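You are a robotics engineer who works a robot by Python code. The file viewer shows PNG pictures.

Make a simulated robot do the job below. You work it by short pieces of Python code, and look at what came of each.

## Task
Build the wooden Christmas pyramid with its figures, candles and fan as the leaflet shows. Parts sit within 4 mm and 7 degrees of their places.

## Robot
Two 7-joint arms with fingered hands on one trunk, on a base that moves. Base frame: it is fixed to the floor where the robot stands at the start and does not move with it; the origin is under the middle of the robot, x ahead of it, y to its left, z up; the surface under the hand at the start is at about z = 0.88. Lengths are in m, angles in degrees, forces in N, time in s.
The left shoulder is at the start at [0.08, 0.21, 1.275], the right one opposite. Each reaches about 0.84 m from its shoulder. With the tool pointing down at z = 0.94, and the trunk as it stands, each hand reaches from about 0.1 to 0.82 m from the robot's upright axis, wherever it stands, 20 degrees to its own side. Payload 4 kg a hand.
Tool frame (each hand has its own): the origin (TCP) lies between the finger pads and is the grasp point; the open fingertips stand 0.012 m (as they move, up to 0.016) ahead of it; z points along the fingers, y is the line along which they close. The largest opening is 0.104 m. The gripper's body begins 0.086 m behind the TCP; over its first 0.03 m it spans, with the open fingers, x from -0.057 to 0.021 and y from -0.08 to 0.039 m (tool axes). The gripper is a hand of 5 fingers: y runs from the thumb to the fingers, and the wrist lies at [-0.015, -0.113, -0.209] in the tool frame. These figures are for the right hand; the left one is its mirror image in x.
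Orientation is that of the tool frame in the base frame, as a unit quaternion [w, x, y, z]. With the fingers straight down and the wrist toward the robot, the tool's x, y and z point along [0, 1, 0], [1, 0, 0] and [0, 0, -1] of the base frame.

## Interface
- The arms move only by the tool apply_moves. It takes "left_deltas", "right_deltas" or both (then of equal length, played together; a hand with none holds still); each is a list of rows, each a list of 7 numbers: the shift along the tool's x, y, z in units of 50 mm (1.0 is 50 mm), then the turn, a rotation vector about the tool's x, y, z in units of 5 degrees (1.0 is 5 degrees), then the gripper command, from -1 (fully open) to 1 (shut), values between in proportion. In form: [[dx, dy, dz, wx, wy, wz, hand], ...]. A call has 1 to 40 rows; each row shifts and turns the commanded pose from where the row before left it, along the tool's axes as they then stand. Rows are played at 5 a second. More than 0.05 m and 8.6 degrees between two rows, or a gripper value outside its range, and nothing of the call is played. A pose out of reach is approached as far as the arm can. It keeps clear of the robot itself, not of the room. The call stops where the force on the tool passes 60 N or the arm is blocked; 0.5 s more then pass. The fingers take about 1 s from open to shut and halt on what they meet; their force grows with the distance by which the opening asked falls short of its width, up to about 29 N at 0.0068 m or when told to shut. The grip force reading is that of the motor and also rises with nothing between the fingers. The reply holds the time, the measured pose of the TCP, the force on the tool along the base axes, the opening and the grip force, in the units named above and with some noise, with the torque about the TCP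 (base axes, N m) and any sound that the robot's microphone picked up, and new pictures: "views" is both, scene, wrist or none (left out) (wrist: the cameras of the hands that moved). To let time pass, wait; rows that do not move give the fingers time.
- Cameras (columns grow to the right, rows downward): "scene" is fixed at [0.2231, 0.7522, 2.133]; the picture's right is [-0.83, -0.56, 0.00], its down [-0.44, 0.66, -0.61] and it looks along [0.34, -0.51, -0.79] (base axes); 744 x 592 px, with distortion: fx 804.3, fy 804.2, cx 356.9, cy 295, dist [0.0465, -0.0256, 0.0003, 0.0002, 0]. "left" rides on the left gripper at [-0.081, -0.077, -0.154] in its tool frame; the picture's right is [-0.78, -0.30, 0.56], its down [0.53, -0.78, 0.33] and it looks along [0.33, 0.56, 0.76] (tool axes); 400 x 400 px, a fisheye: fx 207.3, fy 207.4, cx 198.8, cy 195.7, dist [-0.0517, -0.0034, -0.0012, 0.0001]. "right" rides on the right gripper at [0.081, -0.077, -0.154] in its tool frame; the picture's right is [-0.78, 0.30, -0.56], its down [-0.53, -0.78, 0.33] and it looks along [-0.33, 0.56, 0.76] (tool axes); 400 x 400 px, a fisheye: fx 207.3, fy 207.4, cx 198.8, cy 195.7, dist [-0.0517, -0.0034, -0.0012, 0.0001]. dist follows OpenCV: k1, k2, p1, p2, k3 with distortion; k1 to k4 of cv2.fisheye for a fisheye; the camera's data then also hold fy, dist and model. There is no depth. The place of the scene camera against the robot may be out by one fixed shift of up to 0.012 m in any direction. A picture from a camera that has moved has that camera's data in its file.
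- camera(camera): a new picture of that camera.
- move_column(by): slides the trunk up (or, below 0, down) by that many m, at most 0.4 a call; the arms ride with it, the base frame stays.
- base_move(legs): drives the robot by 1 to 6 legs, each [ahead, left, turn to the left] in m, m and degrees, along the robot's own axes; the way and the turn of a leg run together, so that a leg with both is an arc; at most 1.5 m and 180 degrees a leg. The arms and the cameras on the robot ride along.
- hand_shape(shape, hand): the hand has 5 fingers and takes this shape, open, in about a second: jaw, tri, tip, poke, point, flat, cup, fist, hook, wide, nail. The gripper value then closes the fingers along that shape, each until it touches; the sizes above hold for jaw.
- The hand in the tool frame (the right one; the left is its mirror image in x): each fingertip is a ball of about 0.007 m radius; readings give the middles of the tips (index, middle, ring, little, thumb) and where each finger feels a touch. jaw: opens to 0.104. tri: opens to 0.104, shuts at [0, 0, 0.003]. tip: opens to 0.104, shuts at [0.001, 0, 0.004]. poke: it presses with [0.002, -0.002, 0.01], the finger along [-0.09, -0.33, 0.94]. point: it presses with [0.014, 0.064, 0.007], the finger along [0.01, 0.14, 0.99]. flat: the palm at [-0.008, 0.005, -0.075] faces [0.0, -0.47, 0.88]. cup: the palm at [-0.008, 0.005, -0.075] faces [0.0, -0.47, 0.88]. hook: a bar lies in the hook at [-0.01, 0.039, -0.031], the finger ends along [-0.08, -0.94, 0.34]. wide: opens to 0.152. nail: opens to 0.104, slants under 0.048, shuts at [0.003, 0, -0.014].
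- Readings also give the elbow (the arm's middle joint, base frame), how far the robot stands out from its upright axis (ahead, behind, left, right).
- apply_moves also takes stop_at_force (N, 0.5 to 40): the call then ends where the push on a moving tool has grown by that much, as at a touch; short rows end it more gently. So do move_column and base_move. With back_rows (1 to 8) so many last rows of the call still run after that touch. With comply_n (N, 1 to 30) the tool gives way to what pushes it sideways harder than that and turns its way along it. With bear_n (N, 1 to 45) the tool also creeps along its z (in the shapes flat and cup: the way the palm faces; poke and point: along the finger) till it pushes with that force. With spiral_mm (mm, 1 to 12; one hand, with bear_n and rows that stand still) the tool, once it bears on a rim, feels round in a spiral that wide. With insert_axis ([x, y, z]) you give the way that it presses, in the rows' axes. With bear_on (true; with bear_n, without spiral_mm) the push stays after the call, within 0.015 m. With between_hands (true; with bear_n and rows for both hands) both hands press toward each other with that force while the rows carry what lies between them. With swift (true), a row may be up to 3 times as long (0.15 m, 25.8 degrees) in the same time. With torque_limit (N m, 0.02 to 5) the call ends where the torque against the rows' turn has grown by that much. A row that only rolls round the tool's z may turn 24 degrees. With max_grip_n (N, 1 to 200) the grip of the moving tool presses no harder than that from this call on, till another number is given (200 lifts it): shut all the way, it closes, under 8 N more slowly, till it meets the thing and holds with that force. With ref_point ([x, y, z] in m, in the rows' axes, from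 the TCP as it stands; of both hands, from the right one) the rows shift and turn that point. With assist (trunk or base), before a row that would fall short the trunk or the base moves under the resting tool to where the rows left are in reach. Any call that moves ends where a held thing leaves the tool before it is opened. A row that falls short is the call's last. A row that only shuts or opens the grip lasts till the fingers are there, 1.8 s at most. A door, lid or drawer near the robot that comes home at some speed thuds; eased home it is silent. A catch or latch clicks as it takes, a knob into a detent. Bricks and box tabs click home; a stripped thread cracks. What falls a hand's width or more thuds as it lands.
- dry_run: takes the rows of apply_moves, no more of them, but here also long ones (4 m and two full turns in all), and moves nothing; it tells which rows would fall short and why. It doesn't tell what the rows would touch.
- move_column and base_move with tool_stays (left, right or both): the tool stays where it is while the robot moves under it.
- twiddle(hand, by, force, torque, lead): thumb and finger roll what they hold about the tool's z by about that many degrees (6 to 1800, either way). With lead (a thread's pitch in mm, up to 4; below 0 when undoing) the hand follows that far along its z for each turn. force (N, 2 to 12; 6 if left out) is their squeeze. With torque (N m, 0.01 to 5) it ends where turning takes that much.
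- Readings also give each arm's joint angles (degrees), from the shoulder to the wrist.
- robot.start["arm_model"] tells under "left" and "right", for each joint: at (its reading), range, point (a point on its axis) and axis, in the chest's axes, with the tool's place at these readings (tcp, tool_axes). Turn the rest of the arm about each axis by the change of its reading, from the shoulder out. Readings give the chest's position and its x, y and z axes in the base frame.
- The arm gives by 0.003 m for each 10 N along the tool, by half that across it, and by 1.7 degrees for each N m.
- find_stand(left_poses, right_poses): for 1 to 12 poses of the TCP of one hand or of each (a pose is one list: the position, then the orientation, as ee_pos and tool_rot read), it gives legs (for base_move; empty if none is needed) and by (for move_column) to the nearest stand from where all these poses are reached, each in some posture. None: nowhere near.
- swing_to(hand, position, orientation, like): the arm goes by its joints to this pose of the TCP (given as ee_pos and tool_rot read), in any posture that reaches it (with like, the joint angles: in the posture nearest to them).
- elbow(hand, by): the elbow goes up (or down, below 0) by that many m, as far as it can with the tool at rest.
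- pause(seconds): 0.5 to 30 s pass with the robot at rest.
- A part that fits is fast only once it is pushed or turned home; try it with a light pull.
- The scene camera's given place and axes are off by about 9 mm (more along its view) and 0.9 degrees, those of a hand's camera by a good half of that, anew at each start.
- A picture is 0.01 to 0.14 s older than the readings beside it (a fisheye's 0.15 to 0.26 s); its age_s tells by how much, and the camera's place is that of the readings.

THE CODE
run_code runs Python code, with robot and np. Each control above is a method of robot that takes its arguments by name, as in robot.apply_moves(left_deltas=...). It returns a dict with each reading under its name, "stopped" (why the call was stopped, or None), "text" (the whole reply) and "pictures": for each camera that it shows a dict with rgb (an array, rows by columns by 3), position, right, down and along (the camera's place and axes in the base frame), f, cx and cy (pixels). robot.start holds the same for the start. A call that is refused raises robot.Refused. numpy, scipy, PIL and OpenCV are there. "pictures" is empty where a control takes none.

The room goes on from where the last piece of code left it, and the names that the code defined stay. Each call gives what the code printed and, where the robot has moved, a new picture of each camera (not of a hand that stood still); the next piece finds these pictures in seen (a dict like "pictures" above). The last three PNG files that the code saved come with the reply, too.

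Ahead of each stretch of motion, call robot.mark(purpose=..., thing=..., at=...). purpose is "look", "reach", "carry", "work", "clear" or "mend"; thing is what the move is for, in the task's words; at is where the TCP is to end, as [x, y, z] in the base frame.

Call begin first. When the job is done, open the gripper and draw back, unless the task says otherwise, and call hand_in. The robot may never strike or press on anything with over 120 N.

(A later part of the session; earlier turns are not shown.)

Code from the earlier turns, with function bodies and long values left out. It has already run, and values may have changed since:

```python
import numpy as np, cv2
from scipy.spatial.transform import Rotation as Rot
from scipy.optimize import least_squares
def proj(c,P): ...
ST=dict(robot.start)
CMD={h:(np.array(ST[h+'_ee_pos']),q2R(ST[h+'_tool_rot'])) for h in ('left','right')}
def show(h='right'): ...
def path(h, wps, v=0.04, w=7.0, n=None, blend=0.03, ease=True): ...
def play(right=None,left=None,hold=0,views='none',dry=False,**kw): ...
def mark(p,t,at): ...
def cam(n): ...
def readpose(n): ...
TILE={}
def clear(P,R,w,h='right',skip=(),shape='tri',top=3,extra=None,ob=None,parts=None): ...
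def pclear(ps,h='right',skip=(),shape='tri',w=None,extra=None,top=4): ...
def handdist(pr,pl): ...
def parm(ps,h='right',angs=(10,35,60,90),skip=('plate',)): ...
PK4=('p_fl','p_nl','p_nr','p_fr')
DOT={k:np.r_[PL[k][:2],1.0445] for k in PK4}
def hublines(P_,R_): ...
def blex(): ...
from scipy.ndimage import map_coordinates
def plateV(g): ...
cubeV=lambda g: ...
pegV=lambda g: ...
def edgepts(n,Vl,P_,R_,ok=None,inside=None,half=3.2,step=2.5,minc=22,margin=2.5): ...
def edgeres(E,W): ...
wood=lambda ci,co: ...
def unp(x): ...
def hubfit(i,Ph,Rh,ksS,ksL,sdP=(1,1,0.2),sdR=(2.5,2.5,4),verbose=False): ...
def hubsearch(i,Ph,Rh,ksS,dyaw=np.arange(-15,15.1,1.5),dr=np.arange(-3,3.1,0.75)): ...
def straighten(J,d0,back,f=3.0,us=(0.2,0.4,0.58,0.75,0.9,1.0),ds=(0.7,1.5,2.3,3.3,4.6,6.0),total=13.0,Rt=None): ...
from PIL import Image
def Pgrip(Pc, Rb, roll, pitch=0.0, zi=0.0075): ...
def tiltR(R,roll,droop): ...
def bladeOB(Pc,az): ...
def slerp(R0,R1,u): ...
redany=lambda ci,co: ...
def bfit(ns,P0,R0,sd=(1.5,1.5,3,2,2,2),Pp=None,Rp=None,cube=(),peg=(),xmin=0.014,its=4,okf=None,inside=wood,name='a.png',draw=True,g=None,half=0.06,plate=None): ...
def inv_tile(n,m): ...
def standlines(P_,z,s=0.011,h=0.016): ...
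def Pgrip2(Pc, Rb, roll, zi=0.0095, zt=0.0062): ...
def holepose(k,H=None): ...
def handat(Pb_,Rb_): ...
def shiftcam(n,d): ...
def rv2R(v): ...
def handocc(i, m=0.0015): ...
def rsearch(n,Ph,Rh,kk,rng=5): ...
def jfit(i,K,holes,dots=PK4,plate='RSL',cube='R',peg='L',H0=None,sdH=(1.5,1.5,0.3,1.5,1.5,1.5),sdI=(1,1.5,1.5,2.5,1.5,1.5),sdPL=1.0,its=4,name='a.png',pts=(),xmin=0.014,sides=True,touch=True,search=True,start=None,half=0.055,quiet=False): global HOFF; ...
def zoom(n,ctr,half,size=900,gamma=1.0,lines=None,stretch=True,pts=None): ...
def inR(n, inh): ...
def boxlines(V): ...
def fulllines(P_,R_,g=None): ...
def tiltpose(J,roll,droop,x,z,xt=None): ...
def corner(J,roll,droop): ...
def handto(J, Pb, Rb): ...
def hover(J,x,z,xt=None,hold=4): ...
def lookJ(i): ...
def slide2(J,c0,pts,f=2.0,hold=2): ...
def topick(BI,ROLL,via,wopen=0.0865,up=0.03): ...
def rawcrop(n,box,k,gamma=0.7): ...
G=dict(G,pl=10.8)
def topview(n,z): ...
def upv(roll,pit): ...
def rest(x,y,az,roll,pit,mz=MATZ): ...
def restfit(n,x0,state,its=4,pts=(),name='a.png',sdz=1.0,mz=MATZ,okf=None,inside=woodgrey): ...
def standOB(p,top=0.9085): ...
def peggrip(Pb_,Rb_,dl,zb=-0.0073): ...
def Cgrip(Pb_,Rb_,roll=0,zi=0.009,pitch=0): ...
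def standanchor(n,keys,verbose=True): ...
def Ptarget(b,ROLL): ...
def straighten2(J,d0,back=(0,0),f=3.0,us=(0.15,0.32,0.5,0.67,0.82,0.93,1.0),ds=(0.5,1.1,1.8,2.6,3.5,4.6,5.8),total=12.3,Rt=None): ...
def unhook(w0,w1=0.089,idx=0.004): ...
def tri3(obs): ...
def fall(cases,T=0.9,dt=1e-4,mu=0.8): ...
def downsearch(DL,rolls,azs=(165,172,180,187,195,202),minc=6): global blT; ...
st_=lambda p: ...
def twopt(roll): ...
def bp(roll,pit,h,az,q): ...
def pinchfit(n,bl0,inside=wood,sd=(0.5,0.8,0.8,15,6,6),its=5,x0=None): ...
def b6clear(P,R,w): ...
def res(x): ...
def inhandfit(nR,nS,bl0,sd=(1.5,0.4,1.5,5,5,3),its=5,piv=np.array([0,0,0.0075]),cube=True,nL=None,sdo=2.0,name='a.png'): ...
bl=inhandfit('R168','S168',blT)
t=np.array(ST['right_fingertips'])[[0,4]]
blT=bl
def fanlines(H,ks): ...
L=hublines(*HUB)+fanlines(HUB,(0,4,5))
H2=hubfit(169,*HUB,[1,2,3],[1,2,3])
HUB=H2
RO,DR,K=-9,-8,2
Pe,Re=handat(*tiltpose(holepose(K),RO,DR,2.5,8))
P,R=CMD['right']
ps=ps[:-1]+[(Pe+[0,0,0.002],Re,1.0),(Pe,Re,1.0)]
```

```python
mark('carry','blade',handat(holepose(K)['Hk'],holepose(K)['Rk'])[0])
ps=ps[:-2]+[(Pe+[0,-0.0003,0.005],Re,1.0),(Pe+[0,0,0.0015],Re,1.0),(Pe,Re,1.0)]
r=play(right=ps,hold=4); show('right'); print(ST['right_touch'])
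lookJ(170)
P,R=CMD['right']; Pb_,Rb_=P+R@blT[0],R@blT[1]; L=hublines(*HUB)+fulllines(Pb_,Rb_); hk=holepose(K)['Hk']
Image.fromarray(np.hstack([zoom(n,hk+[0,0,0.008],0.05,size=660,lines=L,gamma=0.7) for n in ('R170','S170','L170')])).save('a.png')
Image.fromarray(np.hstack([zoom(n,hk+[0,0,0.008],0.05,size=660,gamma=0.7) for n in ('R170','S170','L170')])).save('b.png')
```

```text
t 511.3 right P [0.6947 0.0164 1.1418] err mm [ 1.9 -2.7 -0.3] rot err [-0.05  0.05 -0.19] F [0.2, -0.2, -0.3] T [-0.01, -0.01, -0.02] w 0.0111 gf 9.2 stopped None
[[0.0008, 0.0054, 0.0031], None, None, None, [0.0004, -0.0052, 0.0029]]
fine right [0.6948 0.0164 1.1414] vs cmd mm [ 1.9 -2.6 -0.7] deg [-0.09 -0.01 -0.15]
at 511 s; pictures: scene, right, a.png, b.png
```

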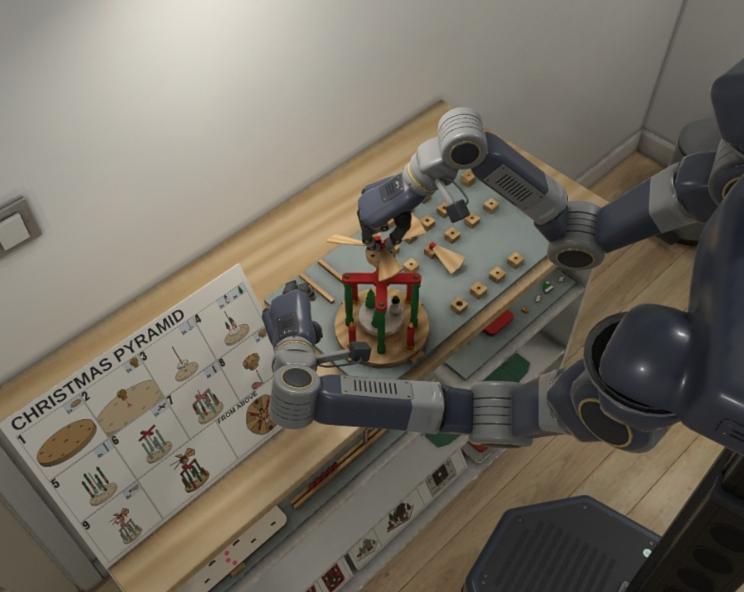

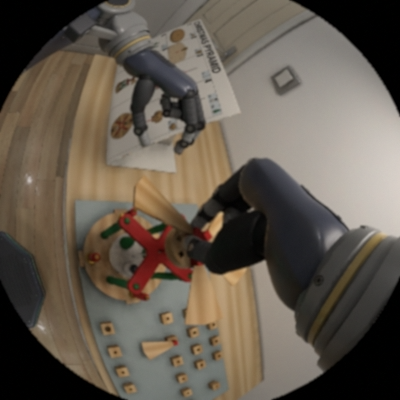

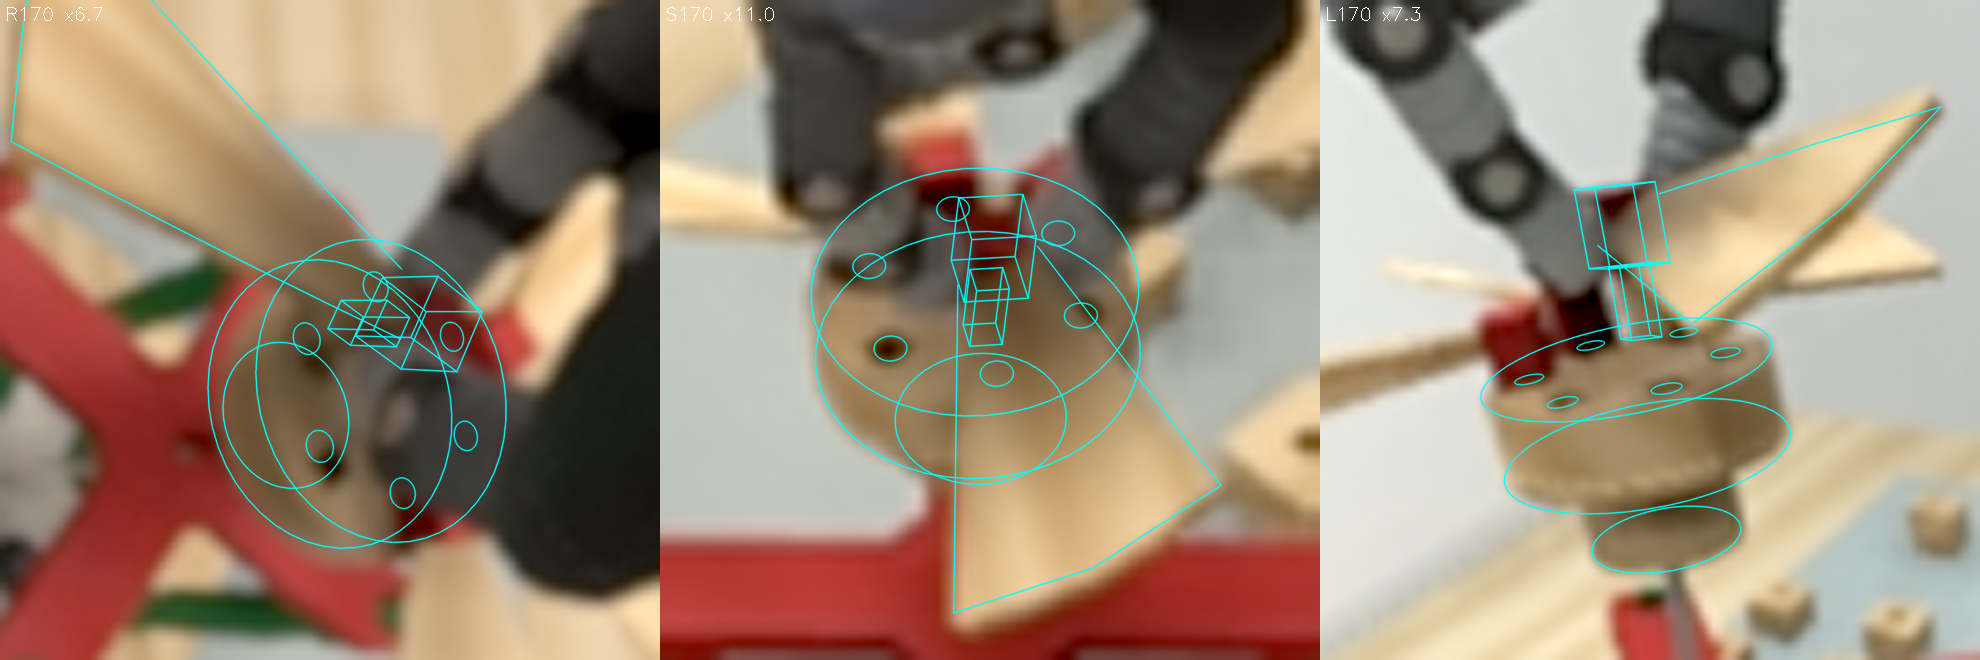

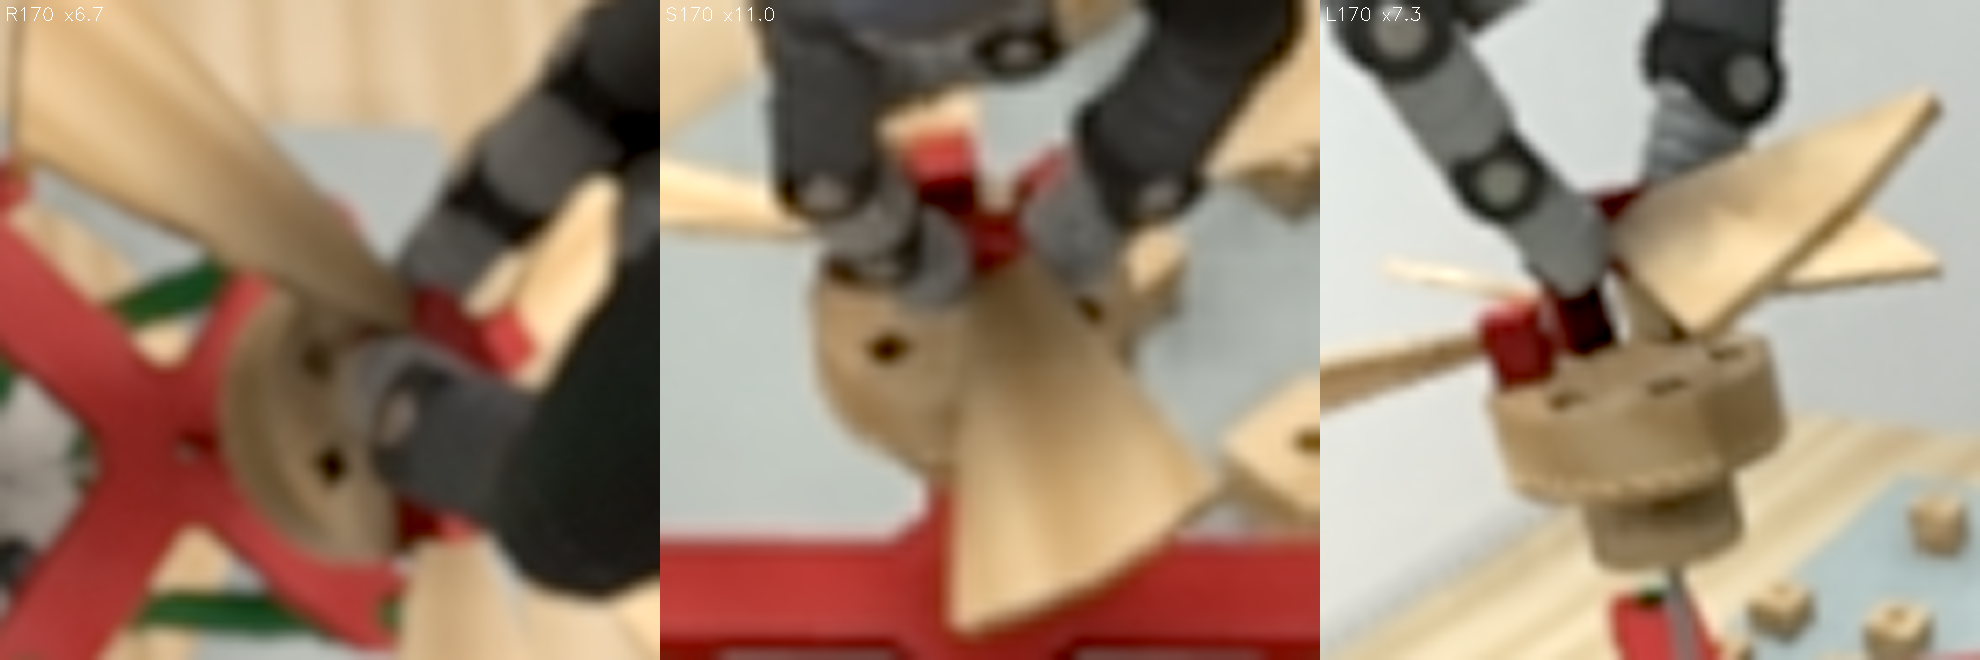

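```python
Image.fromarray(zoom('R170',np.array([0.70,0.005,1.05]),0.11,gamma=0.7,pts=[DOT[k] for k in PK4])).save('b.png'); print(PK4,[proj(cam('R170'),DOT[k])[0].round(0) for k in PK4])
J=jfit(170,K,{'R':[2,3],'S':[1],'L':[1,2,3]},dots=('p_nl','p_nr'),plate='RSL',cube='R',peg='',clean=[('R168','pc')],sdPL=0.05,touch=False,sdI=(1.0,0.6,1.0,2.0,2.0,1.5))
print(corner(J,RO,DR), J['x'].round(1))
```

```text
('p_fl', 'p_nl', 'p_nr', 'p_fr') [array([180., 218.]), array([126., 218.]), array([134., 285.]), array([189., 274.])]
pts [('Rh', -0.0, -0.9), ('Rh', -0.5, 0.5), ('Sh', 1.3, -1.1), ('Lh', -0.4, 1.2), ('Lh', 0.1, 0.0), ('Lh', 1.9, -2.3), ('Rd', 0.4, 0.1), ('Rd', -0.3, 0.0)]
edges [('Rp', 36, 0.8), ('Rc', 5, 0.7), ('Sp', 19, 1.1), ('Lp', 17, 1.3), ('Rp', 43, 0.4), ('Rc', 8, 0.2)] rest []
hub [0.7047 0.0061 1.1111] yaw 14.7 tilt [2.1 1.3] hand off [-1.3  3.   1.5  0.1  0.1 -0.3] in hand [ 0.4  0.3  0.6 -0.4 -0.2 -0.1] frame [-0.   0.5] peg 11.0 grow [-0.22 -0.2   0.09 -0.16 -0.24  0.  ]
tip-hole [ 2.82 -2.79 10.12] sd [0.42 0.39 0.45] roll,droop,yaw [-9.8 -7.9 -1. ] sd [0.7 0.4 0.2]
[3.1878 3.0908 9.3459] [ 0.2 -0.5 -0.1 -0.1  0.5  0.4 -1.3  3.   1.5  0.1  0.1 -0.3  0.4  0.3  0.6 -0.4 -0.2 -0.1 -0.   0.5 -0.  -0.2 -0.2  0.1 -0.2 -0.2  0. ]
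at 511 s; pictures: b.png, a.png
```

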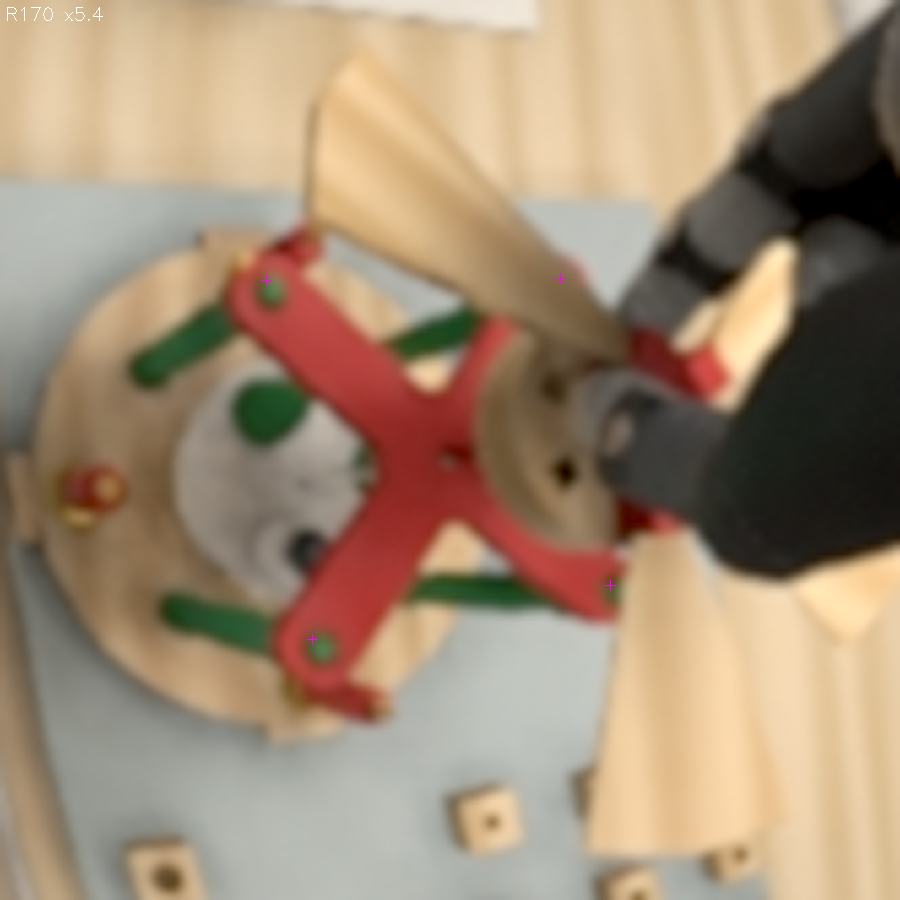

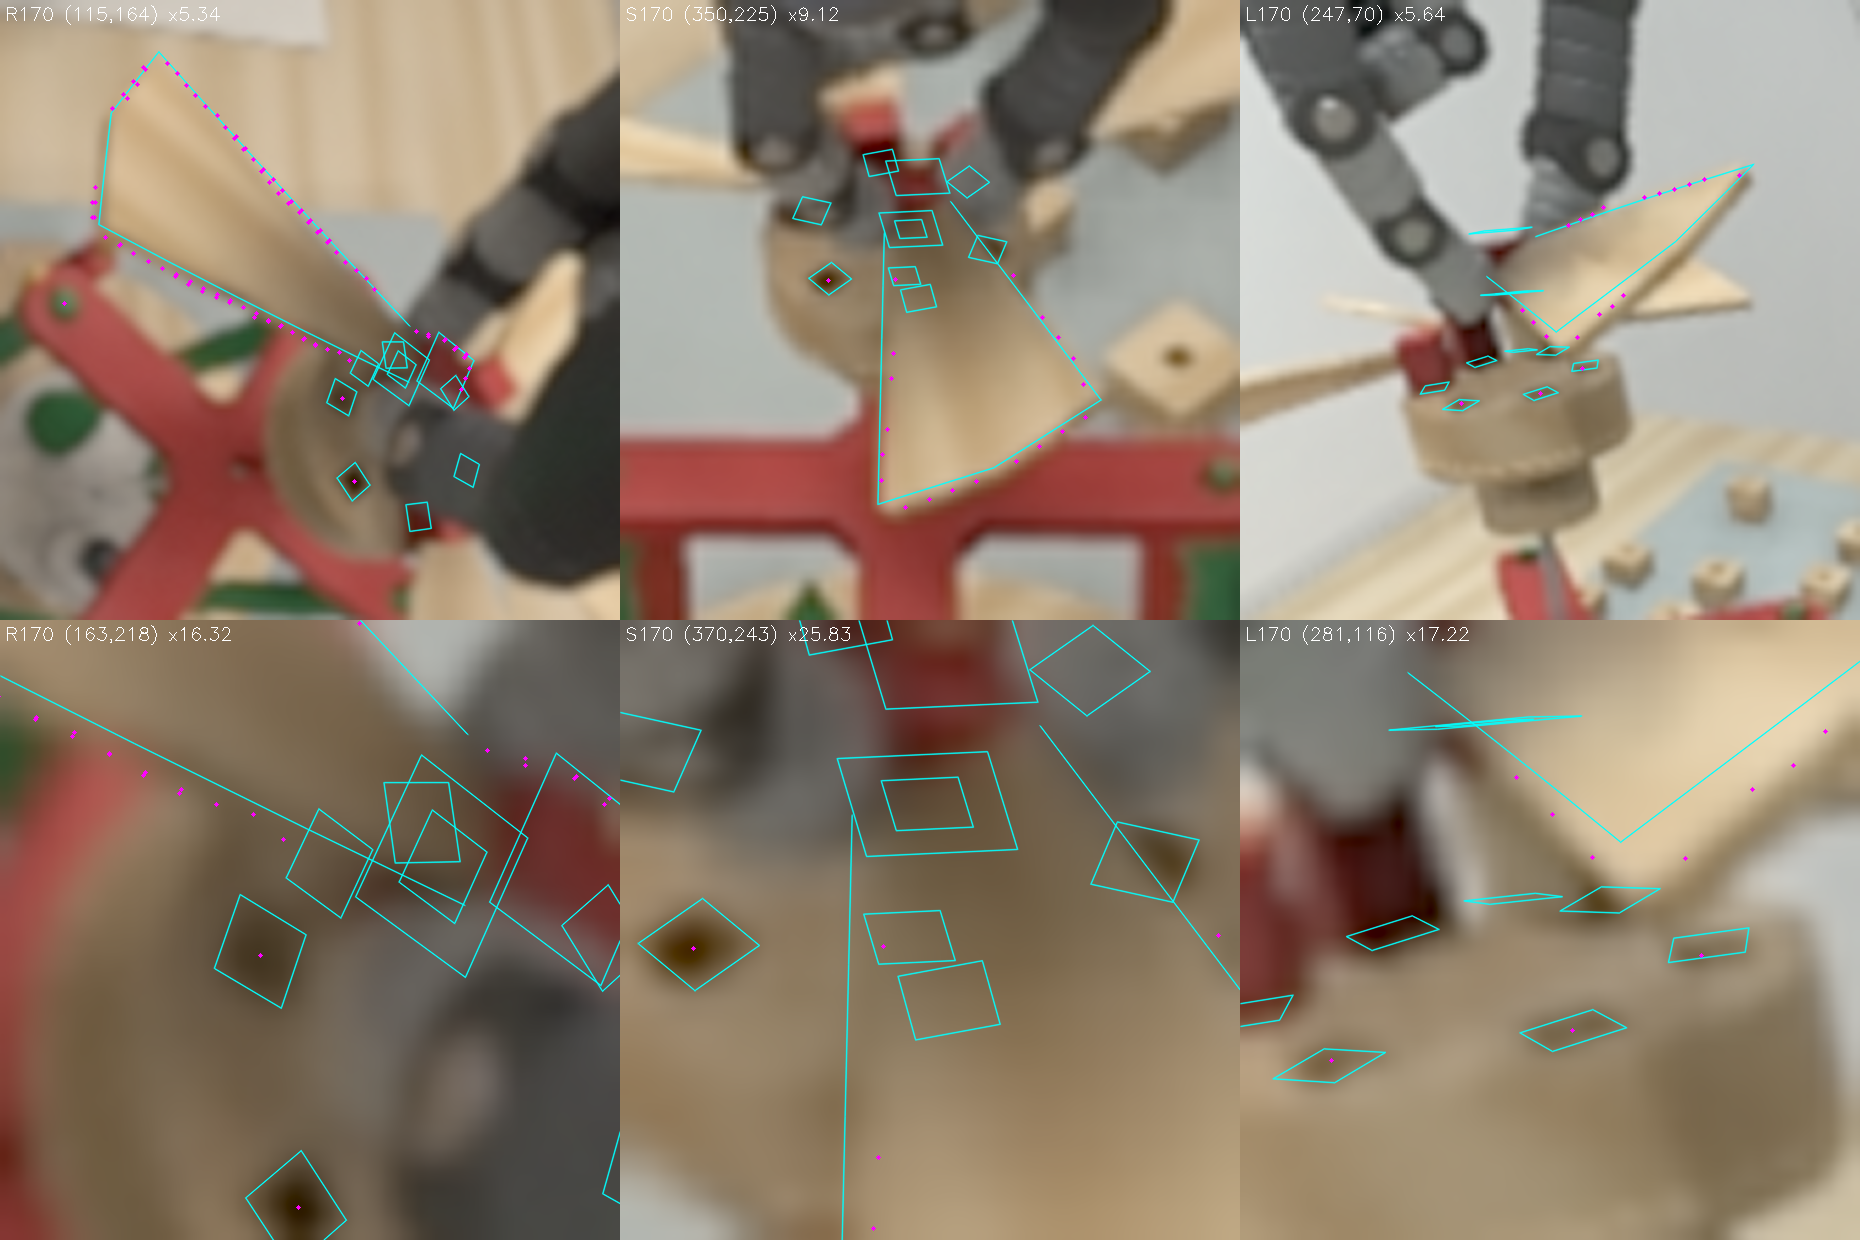

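```python
print(J.keys())
HUB=(J['Ph'],J['Rh']) if 'Ph' in J else HUB; blT=J['inh']; J0=J
r=hover(J,2.0,1.8,xt=1.8)
lookJ(171)
J=jfit(171,K,{'R':[3],'S':[1],'L':[1,2,3]},op=(J0['x'][6:9],0.6),search=False,dots=('p_nl','p_nr'),plate='RSL',cube='R',peg='',clean=[('R168','pc')],sdPL=0.05,touch=False,sdI=(0.5,0.4,0.5,1.0,1.0,0.7))
print(corner(J,RO,DR))
```

```text
dict_keys(['Ph', 'Rh', 'Pb', 'Rb', 'pl', 'x', 'inh', 'off', 'Hk', 'Rk', 'tip'])
move [-0.1 -1.7 -7.5] [-0.5  0.6  1. ]
t 513.3 right P [0.6947 0.0178 1.1348] err mm [0.1 3.1 0.9] rot err [0.1  0.05 0.13] F [0.5, -0.6, 0.7] T [0.01, 0.01, 0.02] w 0.0111 gf 8.9 stopped None
fine right [0.6944 0.0171 1.1345] vs cmd mm [-0.2  2.4  0.7] deg [ 0.16 -0.01  0.07]
pts [('Rh', -0.2, -0.0), ('Sh', 2.2, -0.5), ('Lh', 0.2, 0.4), ('Lh', -2.6, 1.0), ('Lh', 24.9, -2.6), ('Rd', 0.4, 0.5), ('Rd', -0.5, -0.3)]
edges [('Rp', 29, 1.1), ('Rc', 5, 0.8), ('Sp', 18, 0.9), ('Lp', 17, 1.0), ('Rp', 43, 0.4), ('Rc', 8, 0.2)] rest []
hub [0.7045 0.0063 1.1111] yaw 15.3 tilt [ 3.1 -0.5] hand off [-1.4  1.   1.  -0.1  0.1 -0.3] in hand [-0.  -0.   0.1  0.6  0.2  0. ] frame [0.1 0.5] peg 11.0 grow [-0.16 -0.15  0.02 -0.12 -0.2   0.  ]
tip-hole [ 1.86 -1.65  2.03] sd [0.42 0.37 0.5 ] roll,droop,yaw [-7.9 -5.8 -0.4] sd [0.6 0.4 0.2]
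[2.1812 1.9527 1.4401]
at 513 s; pictures: scene, right, a.png
```

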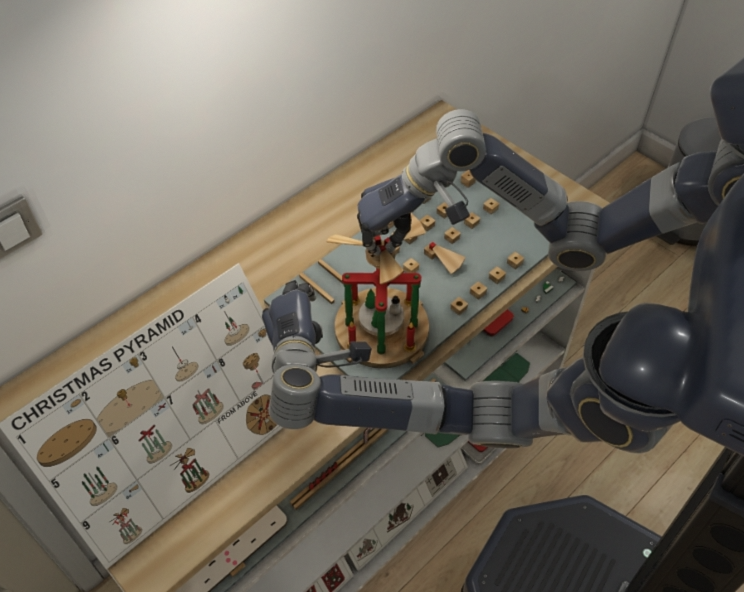

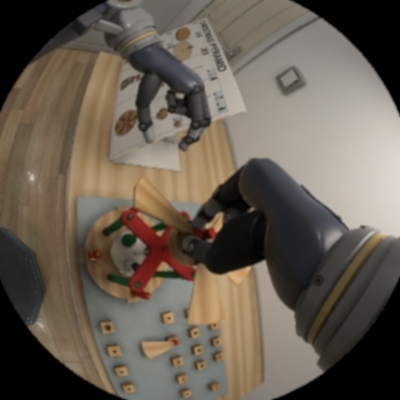

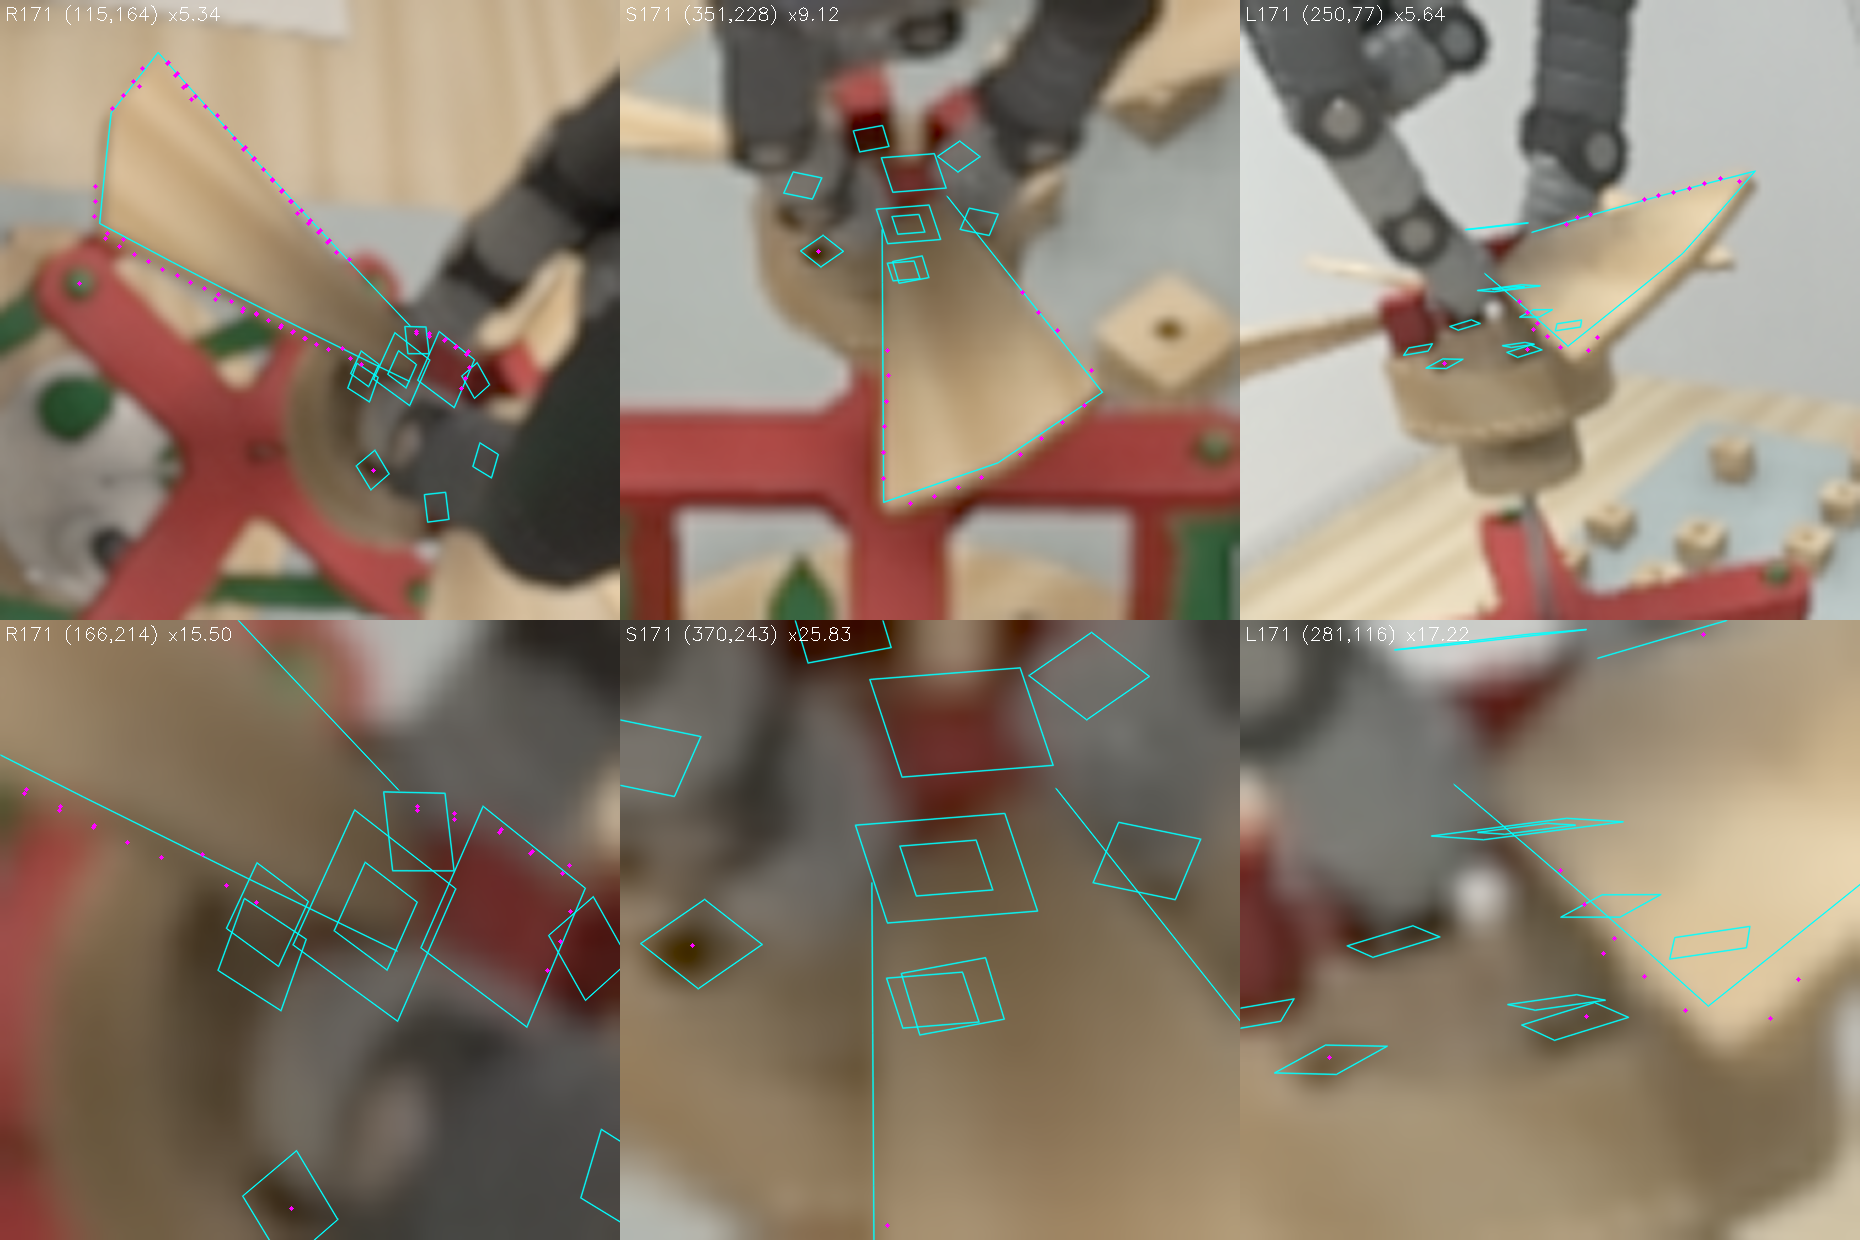

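```python
J=jfit(171,K,{'R':[3],'S':[1],'L':[1]},op=(J0['x'][6:9]-[0,1.0,0],1.0),search=False,dots=('p_nl','p_nr'),plate='RSL',cube='R',peg='',clean=[('R168','pc')],sdPL=0.05,touch=False,sdI=(0.5,0.4,0.5,1.0,1.0,0.7),sdH=(0.2,0.2,0.1,0.5,0.5,0.4),name='c.png')
print(corner(J,RO,DR))
hk=J['Hk']; L=[pegV(G)[[0,1,3,2,0]]@J['Rb'].T+J['Pb']] if False else fulllines(J['Pb'],J['Rb'])
Image.fromarray(np.hstack([zoom('L171',hk+[0,0,0.004],0.013,size=600,gamma=0.7),zoom('L170',hk+[0,0,0.004],0.013,size=600,gamma=0.7),zoom('L171',hk+[0,0,0.004],0.013,size=600,gamma=0.7,lines=L,pts=[hk])])).save('b.png')
```

```text
pts [('Rh', -0.2, -0.2), ('Sh', 1.8, -0.5), ('Lh', 0.1, 1.7), ('Rd', 0.4, 0.4), ('Rd', -0.4, -0.2)]
edges [('Rp', 29, 1.1), ('Rc', 5, 0.8), ('Sp', 18, 0.9), ('Lp', 17, 1.0), ('Rp', 43, 0.4), ('Rc', 8, 0.2)] rest []
hub [0.7046 0.006  1.1111] yaw 14.6 tilt [2.2 1.2] hand off [-1.3  0.9  0.8 -0.1  0.1 -0.3] in hand [-0.  -0.   0.1  0.6  0.1  0. ] frame [0.1 0.5] peg 11.0 grow [-0.17 -0.14  0.03 -0.06 -0.21  0.  ]
tip-hole [ 1.98 -1.44  2.59] sd [0.36 0.33 0.38] roll,droop,yaw [-8.5 -7.7  0.2] sd [0.6 0.4 0.2]
[2.2954 1.7801 1.8859]
at 513 s; pictures: c.png, b.png
```

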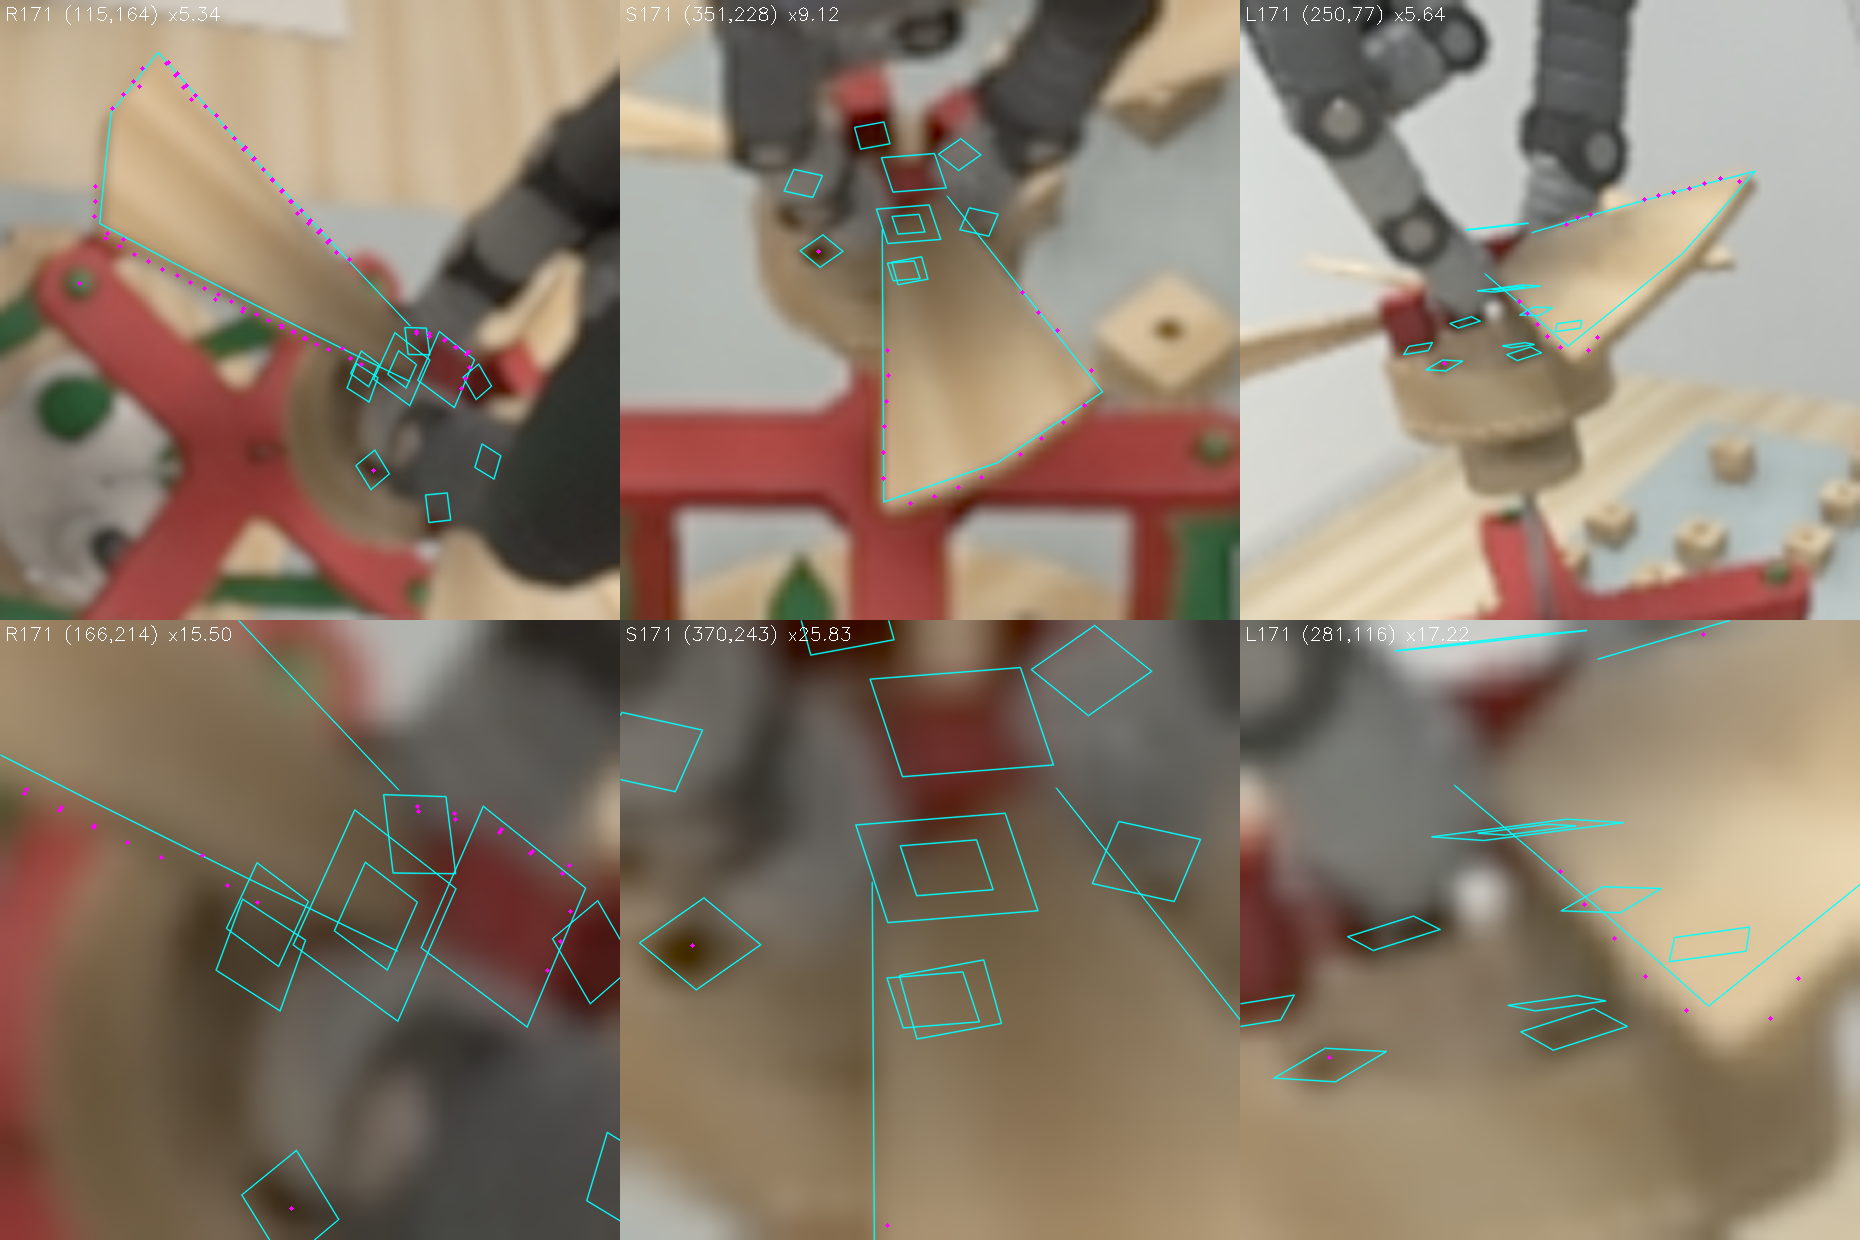

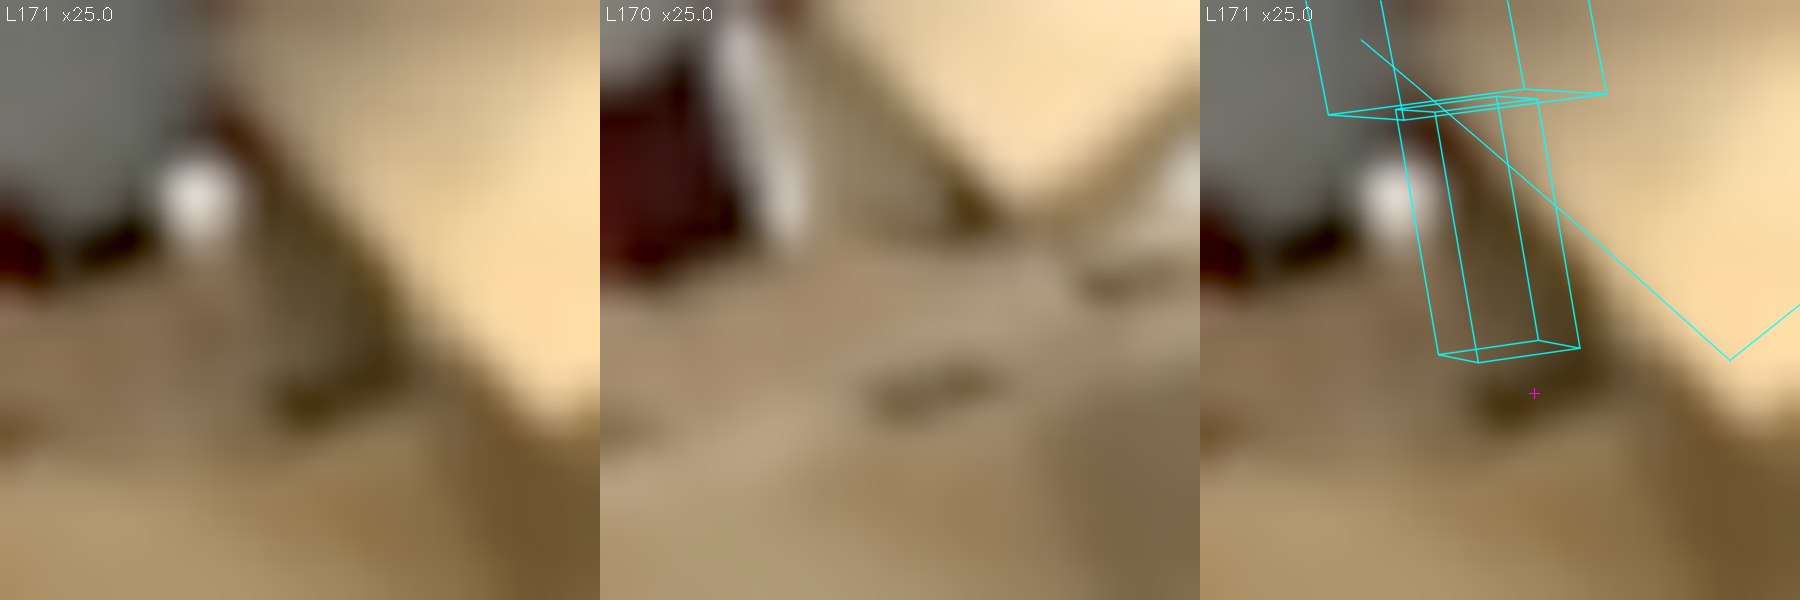

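```python
Tp=TILE['L171']; cL=cam('L171')
def prof_(n,a,b,N=41):
    c=cam(n); u=np.linspace(a,b,N); g=c['f32'].mean(2); return map_coordinates(g,[u[:,1],u[:,0]],order=3)
for y in (200,260,300,330): print(y,prof_('L171',Tp(180,y),Tp(480,y),21).round(0))
for y in (80,140,200): print(y,prof_('L170',Tp(100,y),Tp(400,y),21).round(0))
Jb=jfit(171,K,{'R':[3],'S':[1],'L':[1]},op=(J0['x'][6:9]-[0,1.0,0],1.0),search=False,dots=('p_nl','p_nr'),plate='RSL',cube='R',peg='L',clean=[('R168','pc')],sdPL=0.05,touch=False,sdI=(0.8,0.6,0.8,3.0,1.0,0.7),sdH=(0.2,0.2,0.1,0.5,0.5,0.4),name='c.png')
print(corner(Jb,RO,DR))
```

```text
200 [140. 160. 147. 114.  77.  50.  38.  39.  46.  58.  76.  97. 115. 129. 136. 139. 140. 141. 143. 146. 150.]
260 [ 67.  78.  80.  74.  63.  54.  48.  46.  44.  43.  43.  46.  52.  68.  91. 117. 135. 143. 149. 154. 157.]
300 [ 67.  67.  68.  68.  66.  61.  54.  50.  48.  47.  46.  43.  41.  43.  54.  79. 101. 118. 134. 148. 156.]
330 [ 66.  64.  63.  64.  64.  61.  57.  54.  52.  50.  47.  43.  41.  39.  45.  60.  77.  93. 108. 124. 140.]
80 [ 26.  60.  96. 115. 112.  98.  84.  73.  68.  65.  65.  71.  84. 103. 125. 142. 153. 158. 160. 160. 161.]
140 [ 14.  25.  49.  78. 102. 113. 110.  96.  84.  78.  74.  71.  67.  65.  66.  73.  88. 112. 135. 152. 161.]
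200 [  9.   8.  11.  32.  72. 118. 136. 114.  89.  79.  74.  71.  68.  66.  65.  62.  51.  34.  31.  48.  73.]
pts [('Rh', 0.7, -1.9), ('Sh', 2.1, -0.5), ('Lh', 0.3, 1.6), ('Rd', -0.2, 0.3), ('Rd', 0.2, -0.3)]
edges [('Rp', 28, 1.0), ('Rc', 5, 0.8), ('Sp', 19, 0.8), ('Lp', 16, 0.8), ('Lg', 8, 1.7), ('Rp', 43, 0.7), ('Rc', 8, 0.2)] rest []
hub [0.7045 0.006  1.1111] yaw 14.6 tilt [2.1 1.1] hand off [-1.8  0.6  0.9 -0.2  0.1 -0.7] in hand [-0.1  0.4  0.2  1.6  0.3 -0.4] frame [-0.4  0.2] peg 11.0 grow [-0.01 -0.15  0.03 -0.09 -0.15 -0.09]
tip-hole [ 1.97 -0.3   2.55] sd [0.45 0.31 0.37] roll,droop,yaw [-7.1 -7.5 -0.6] sd [0.7 0.4 0.2]
[2.3122 0.5848 1.9172]
at 513 s; pictures: c.png
```

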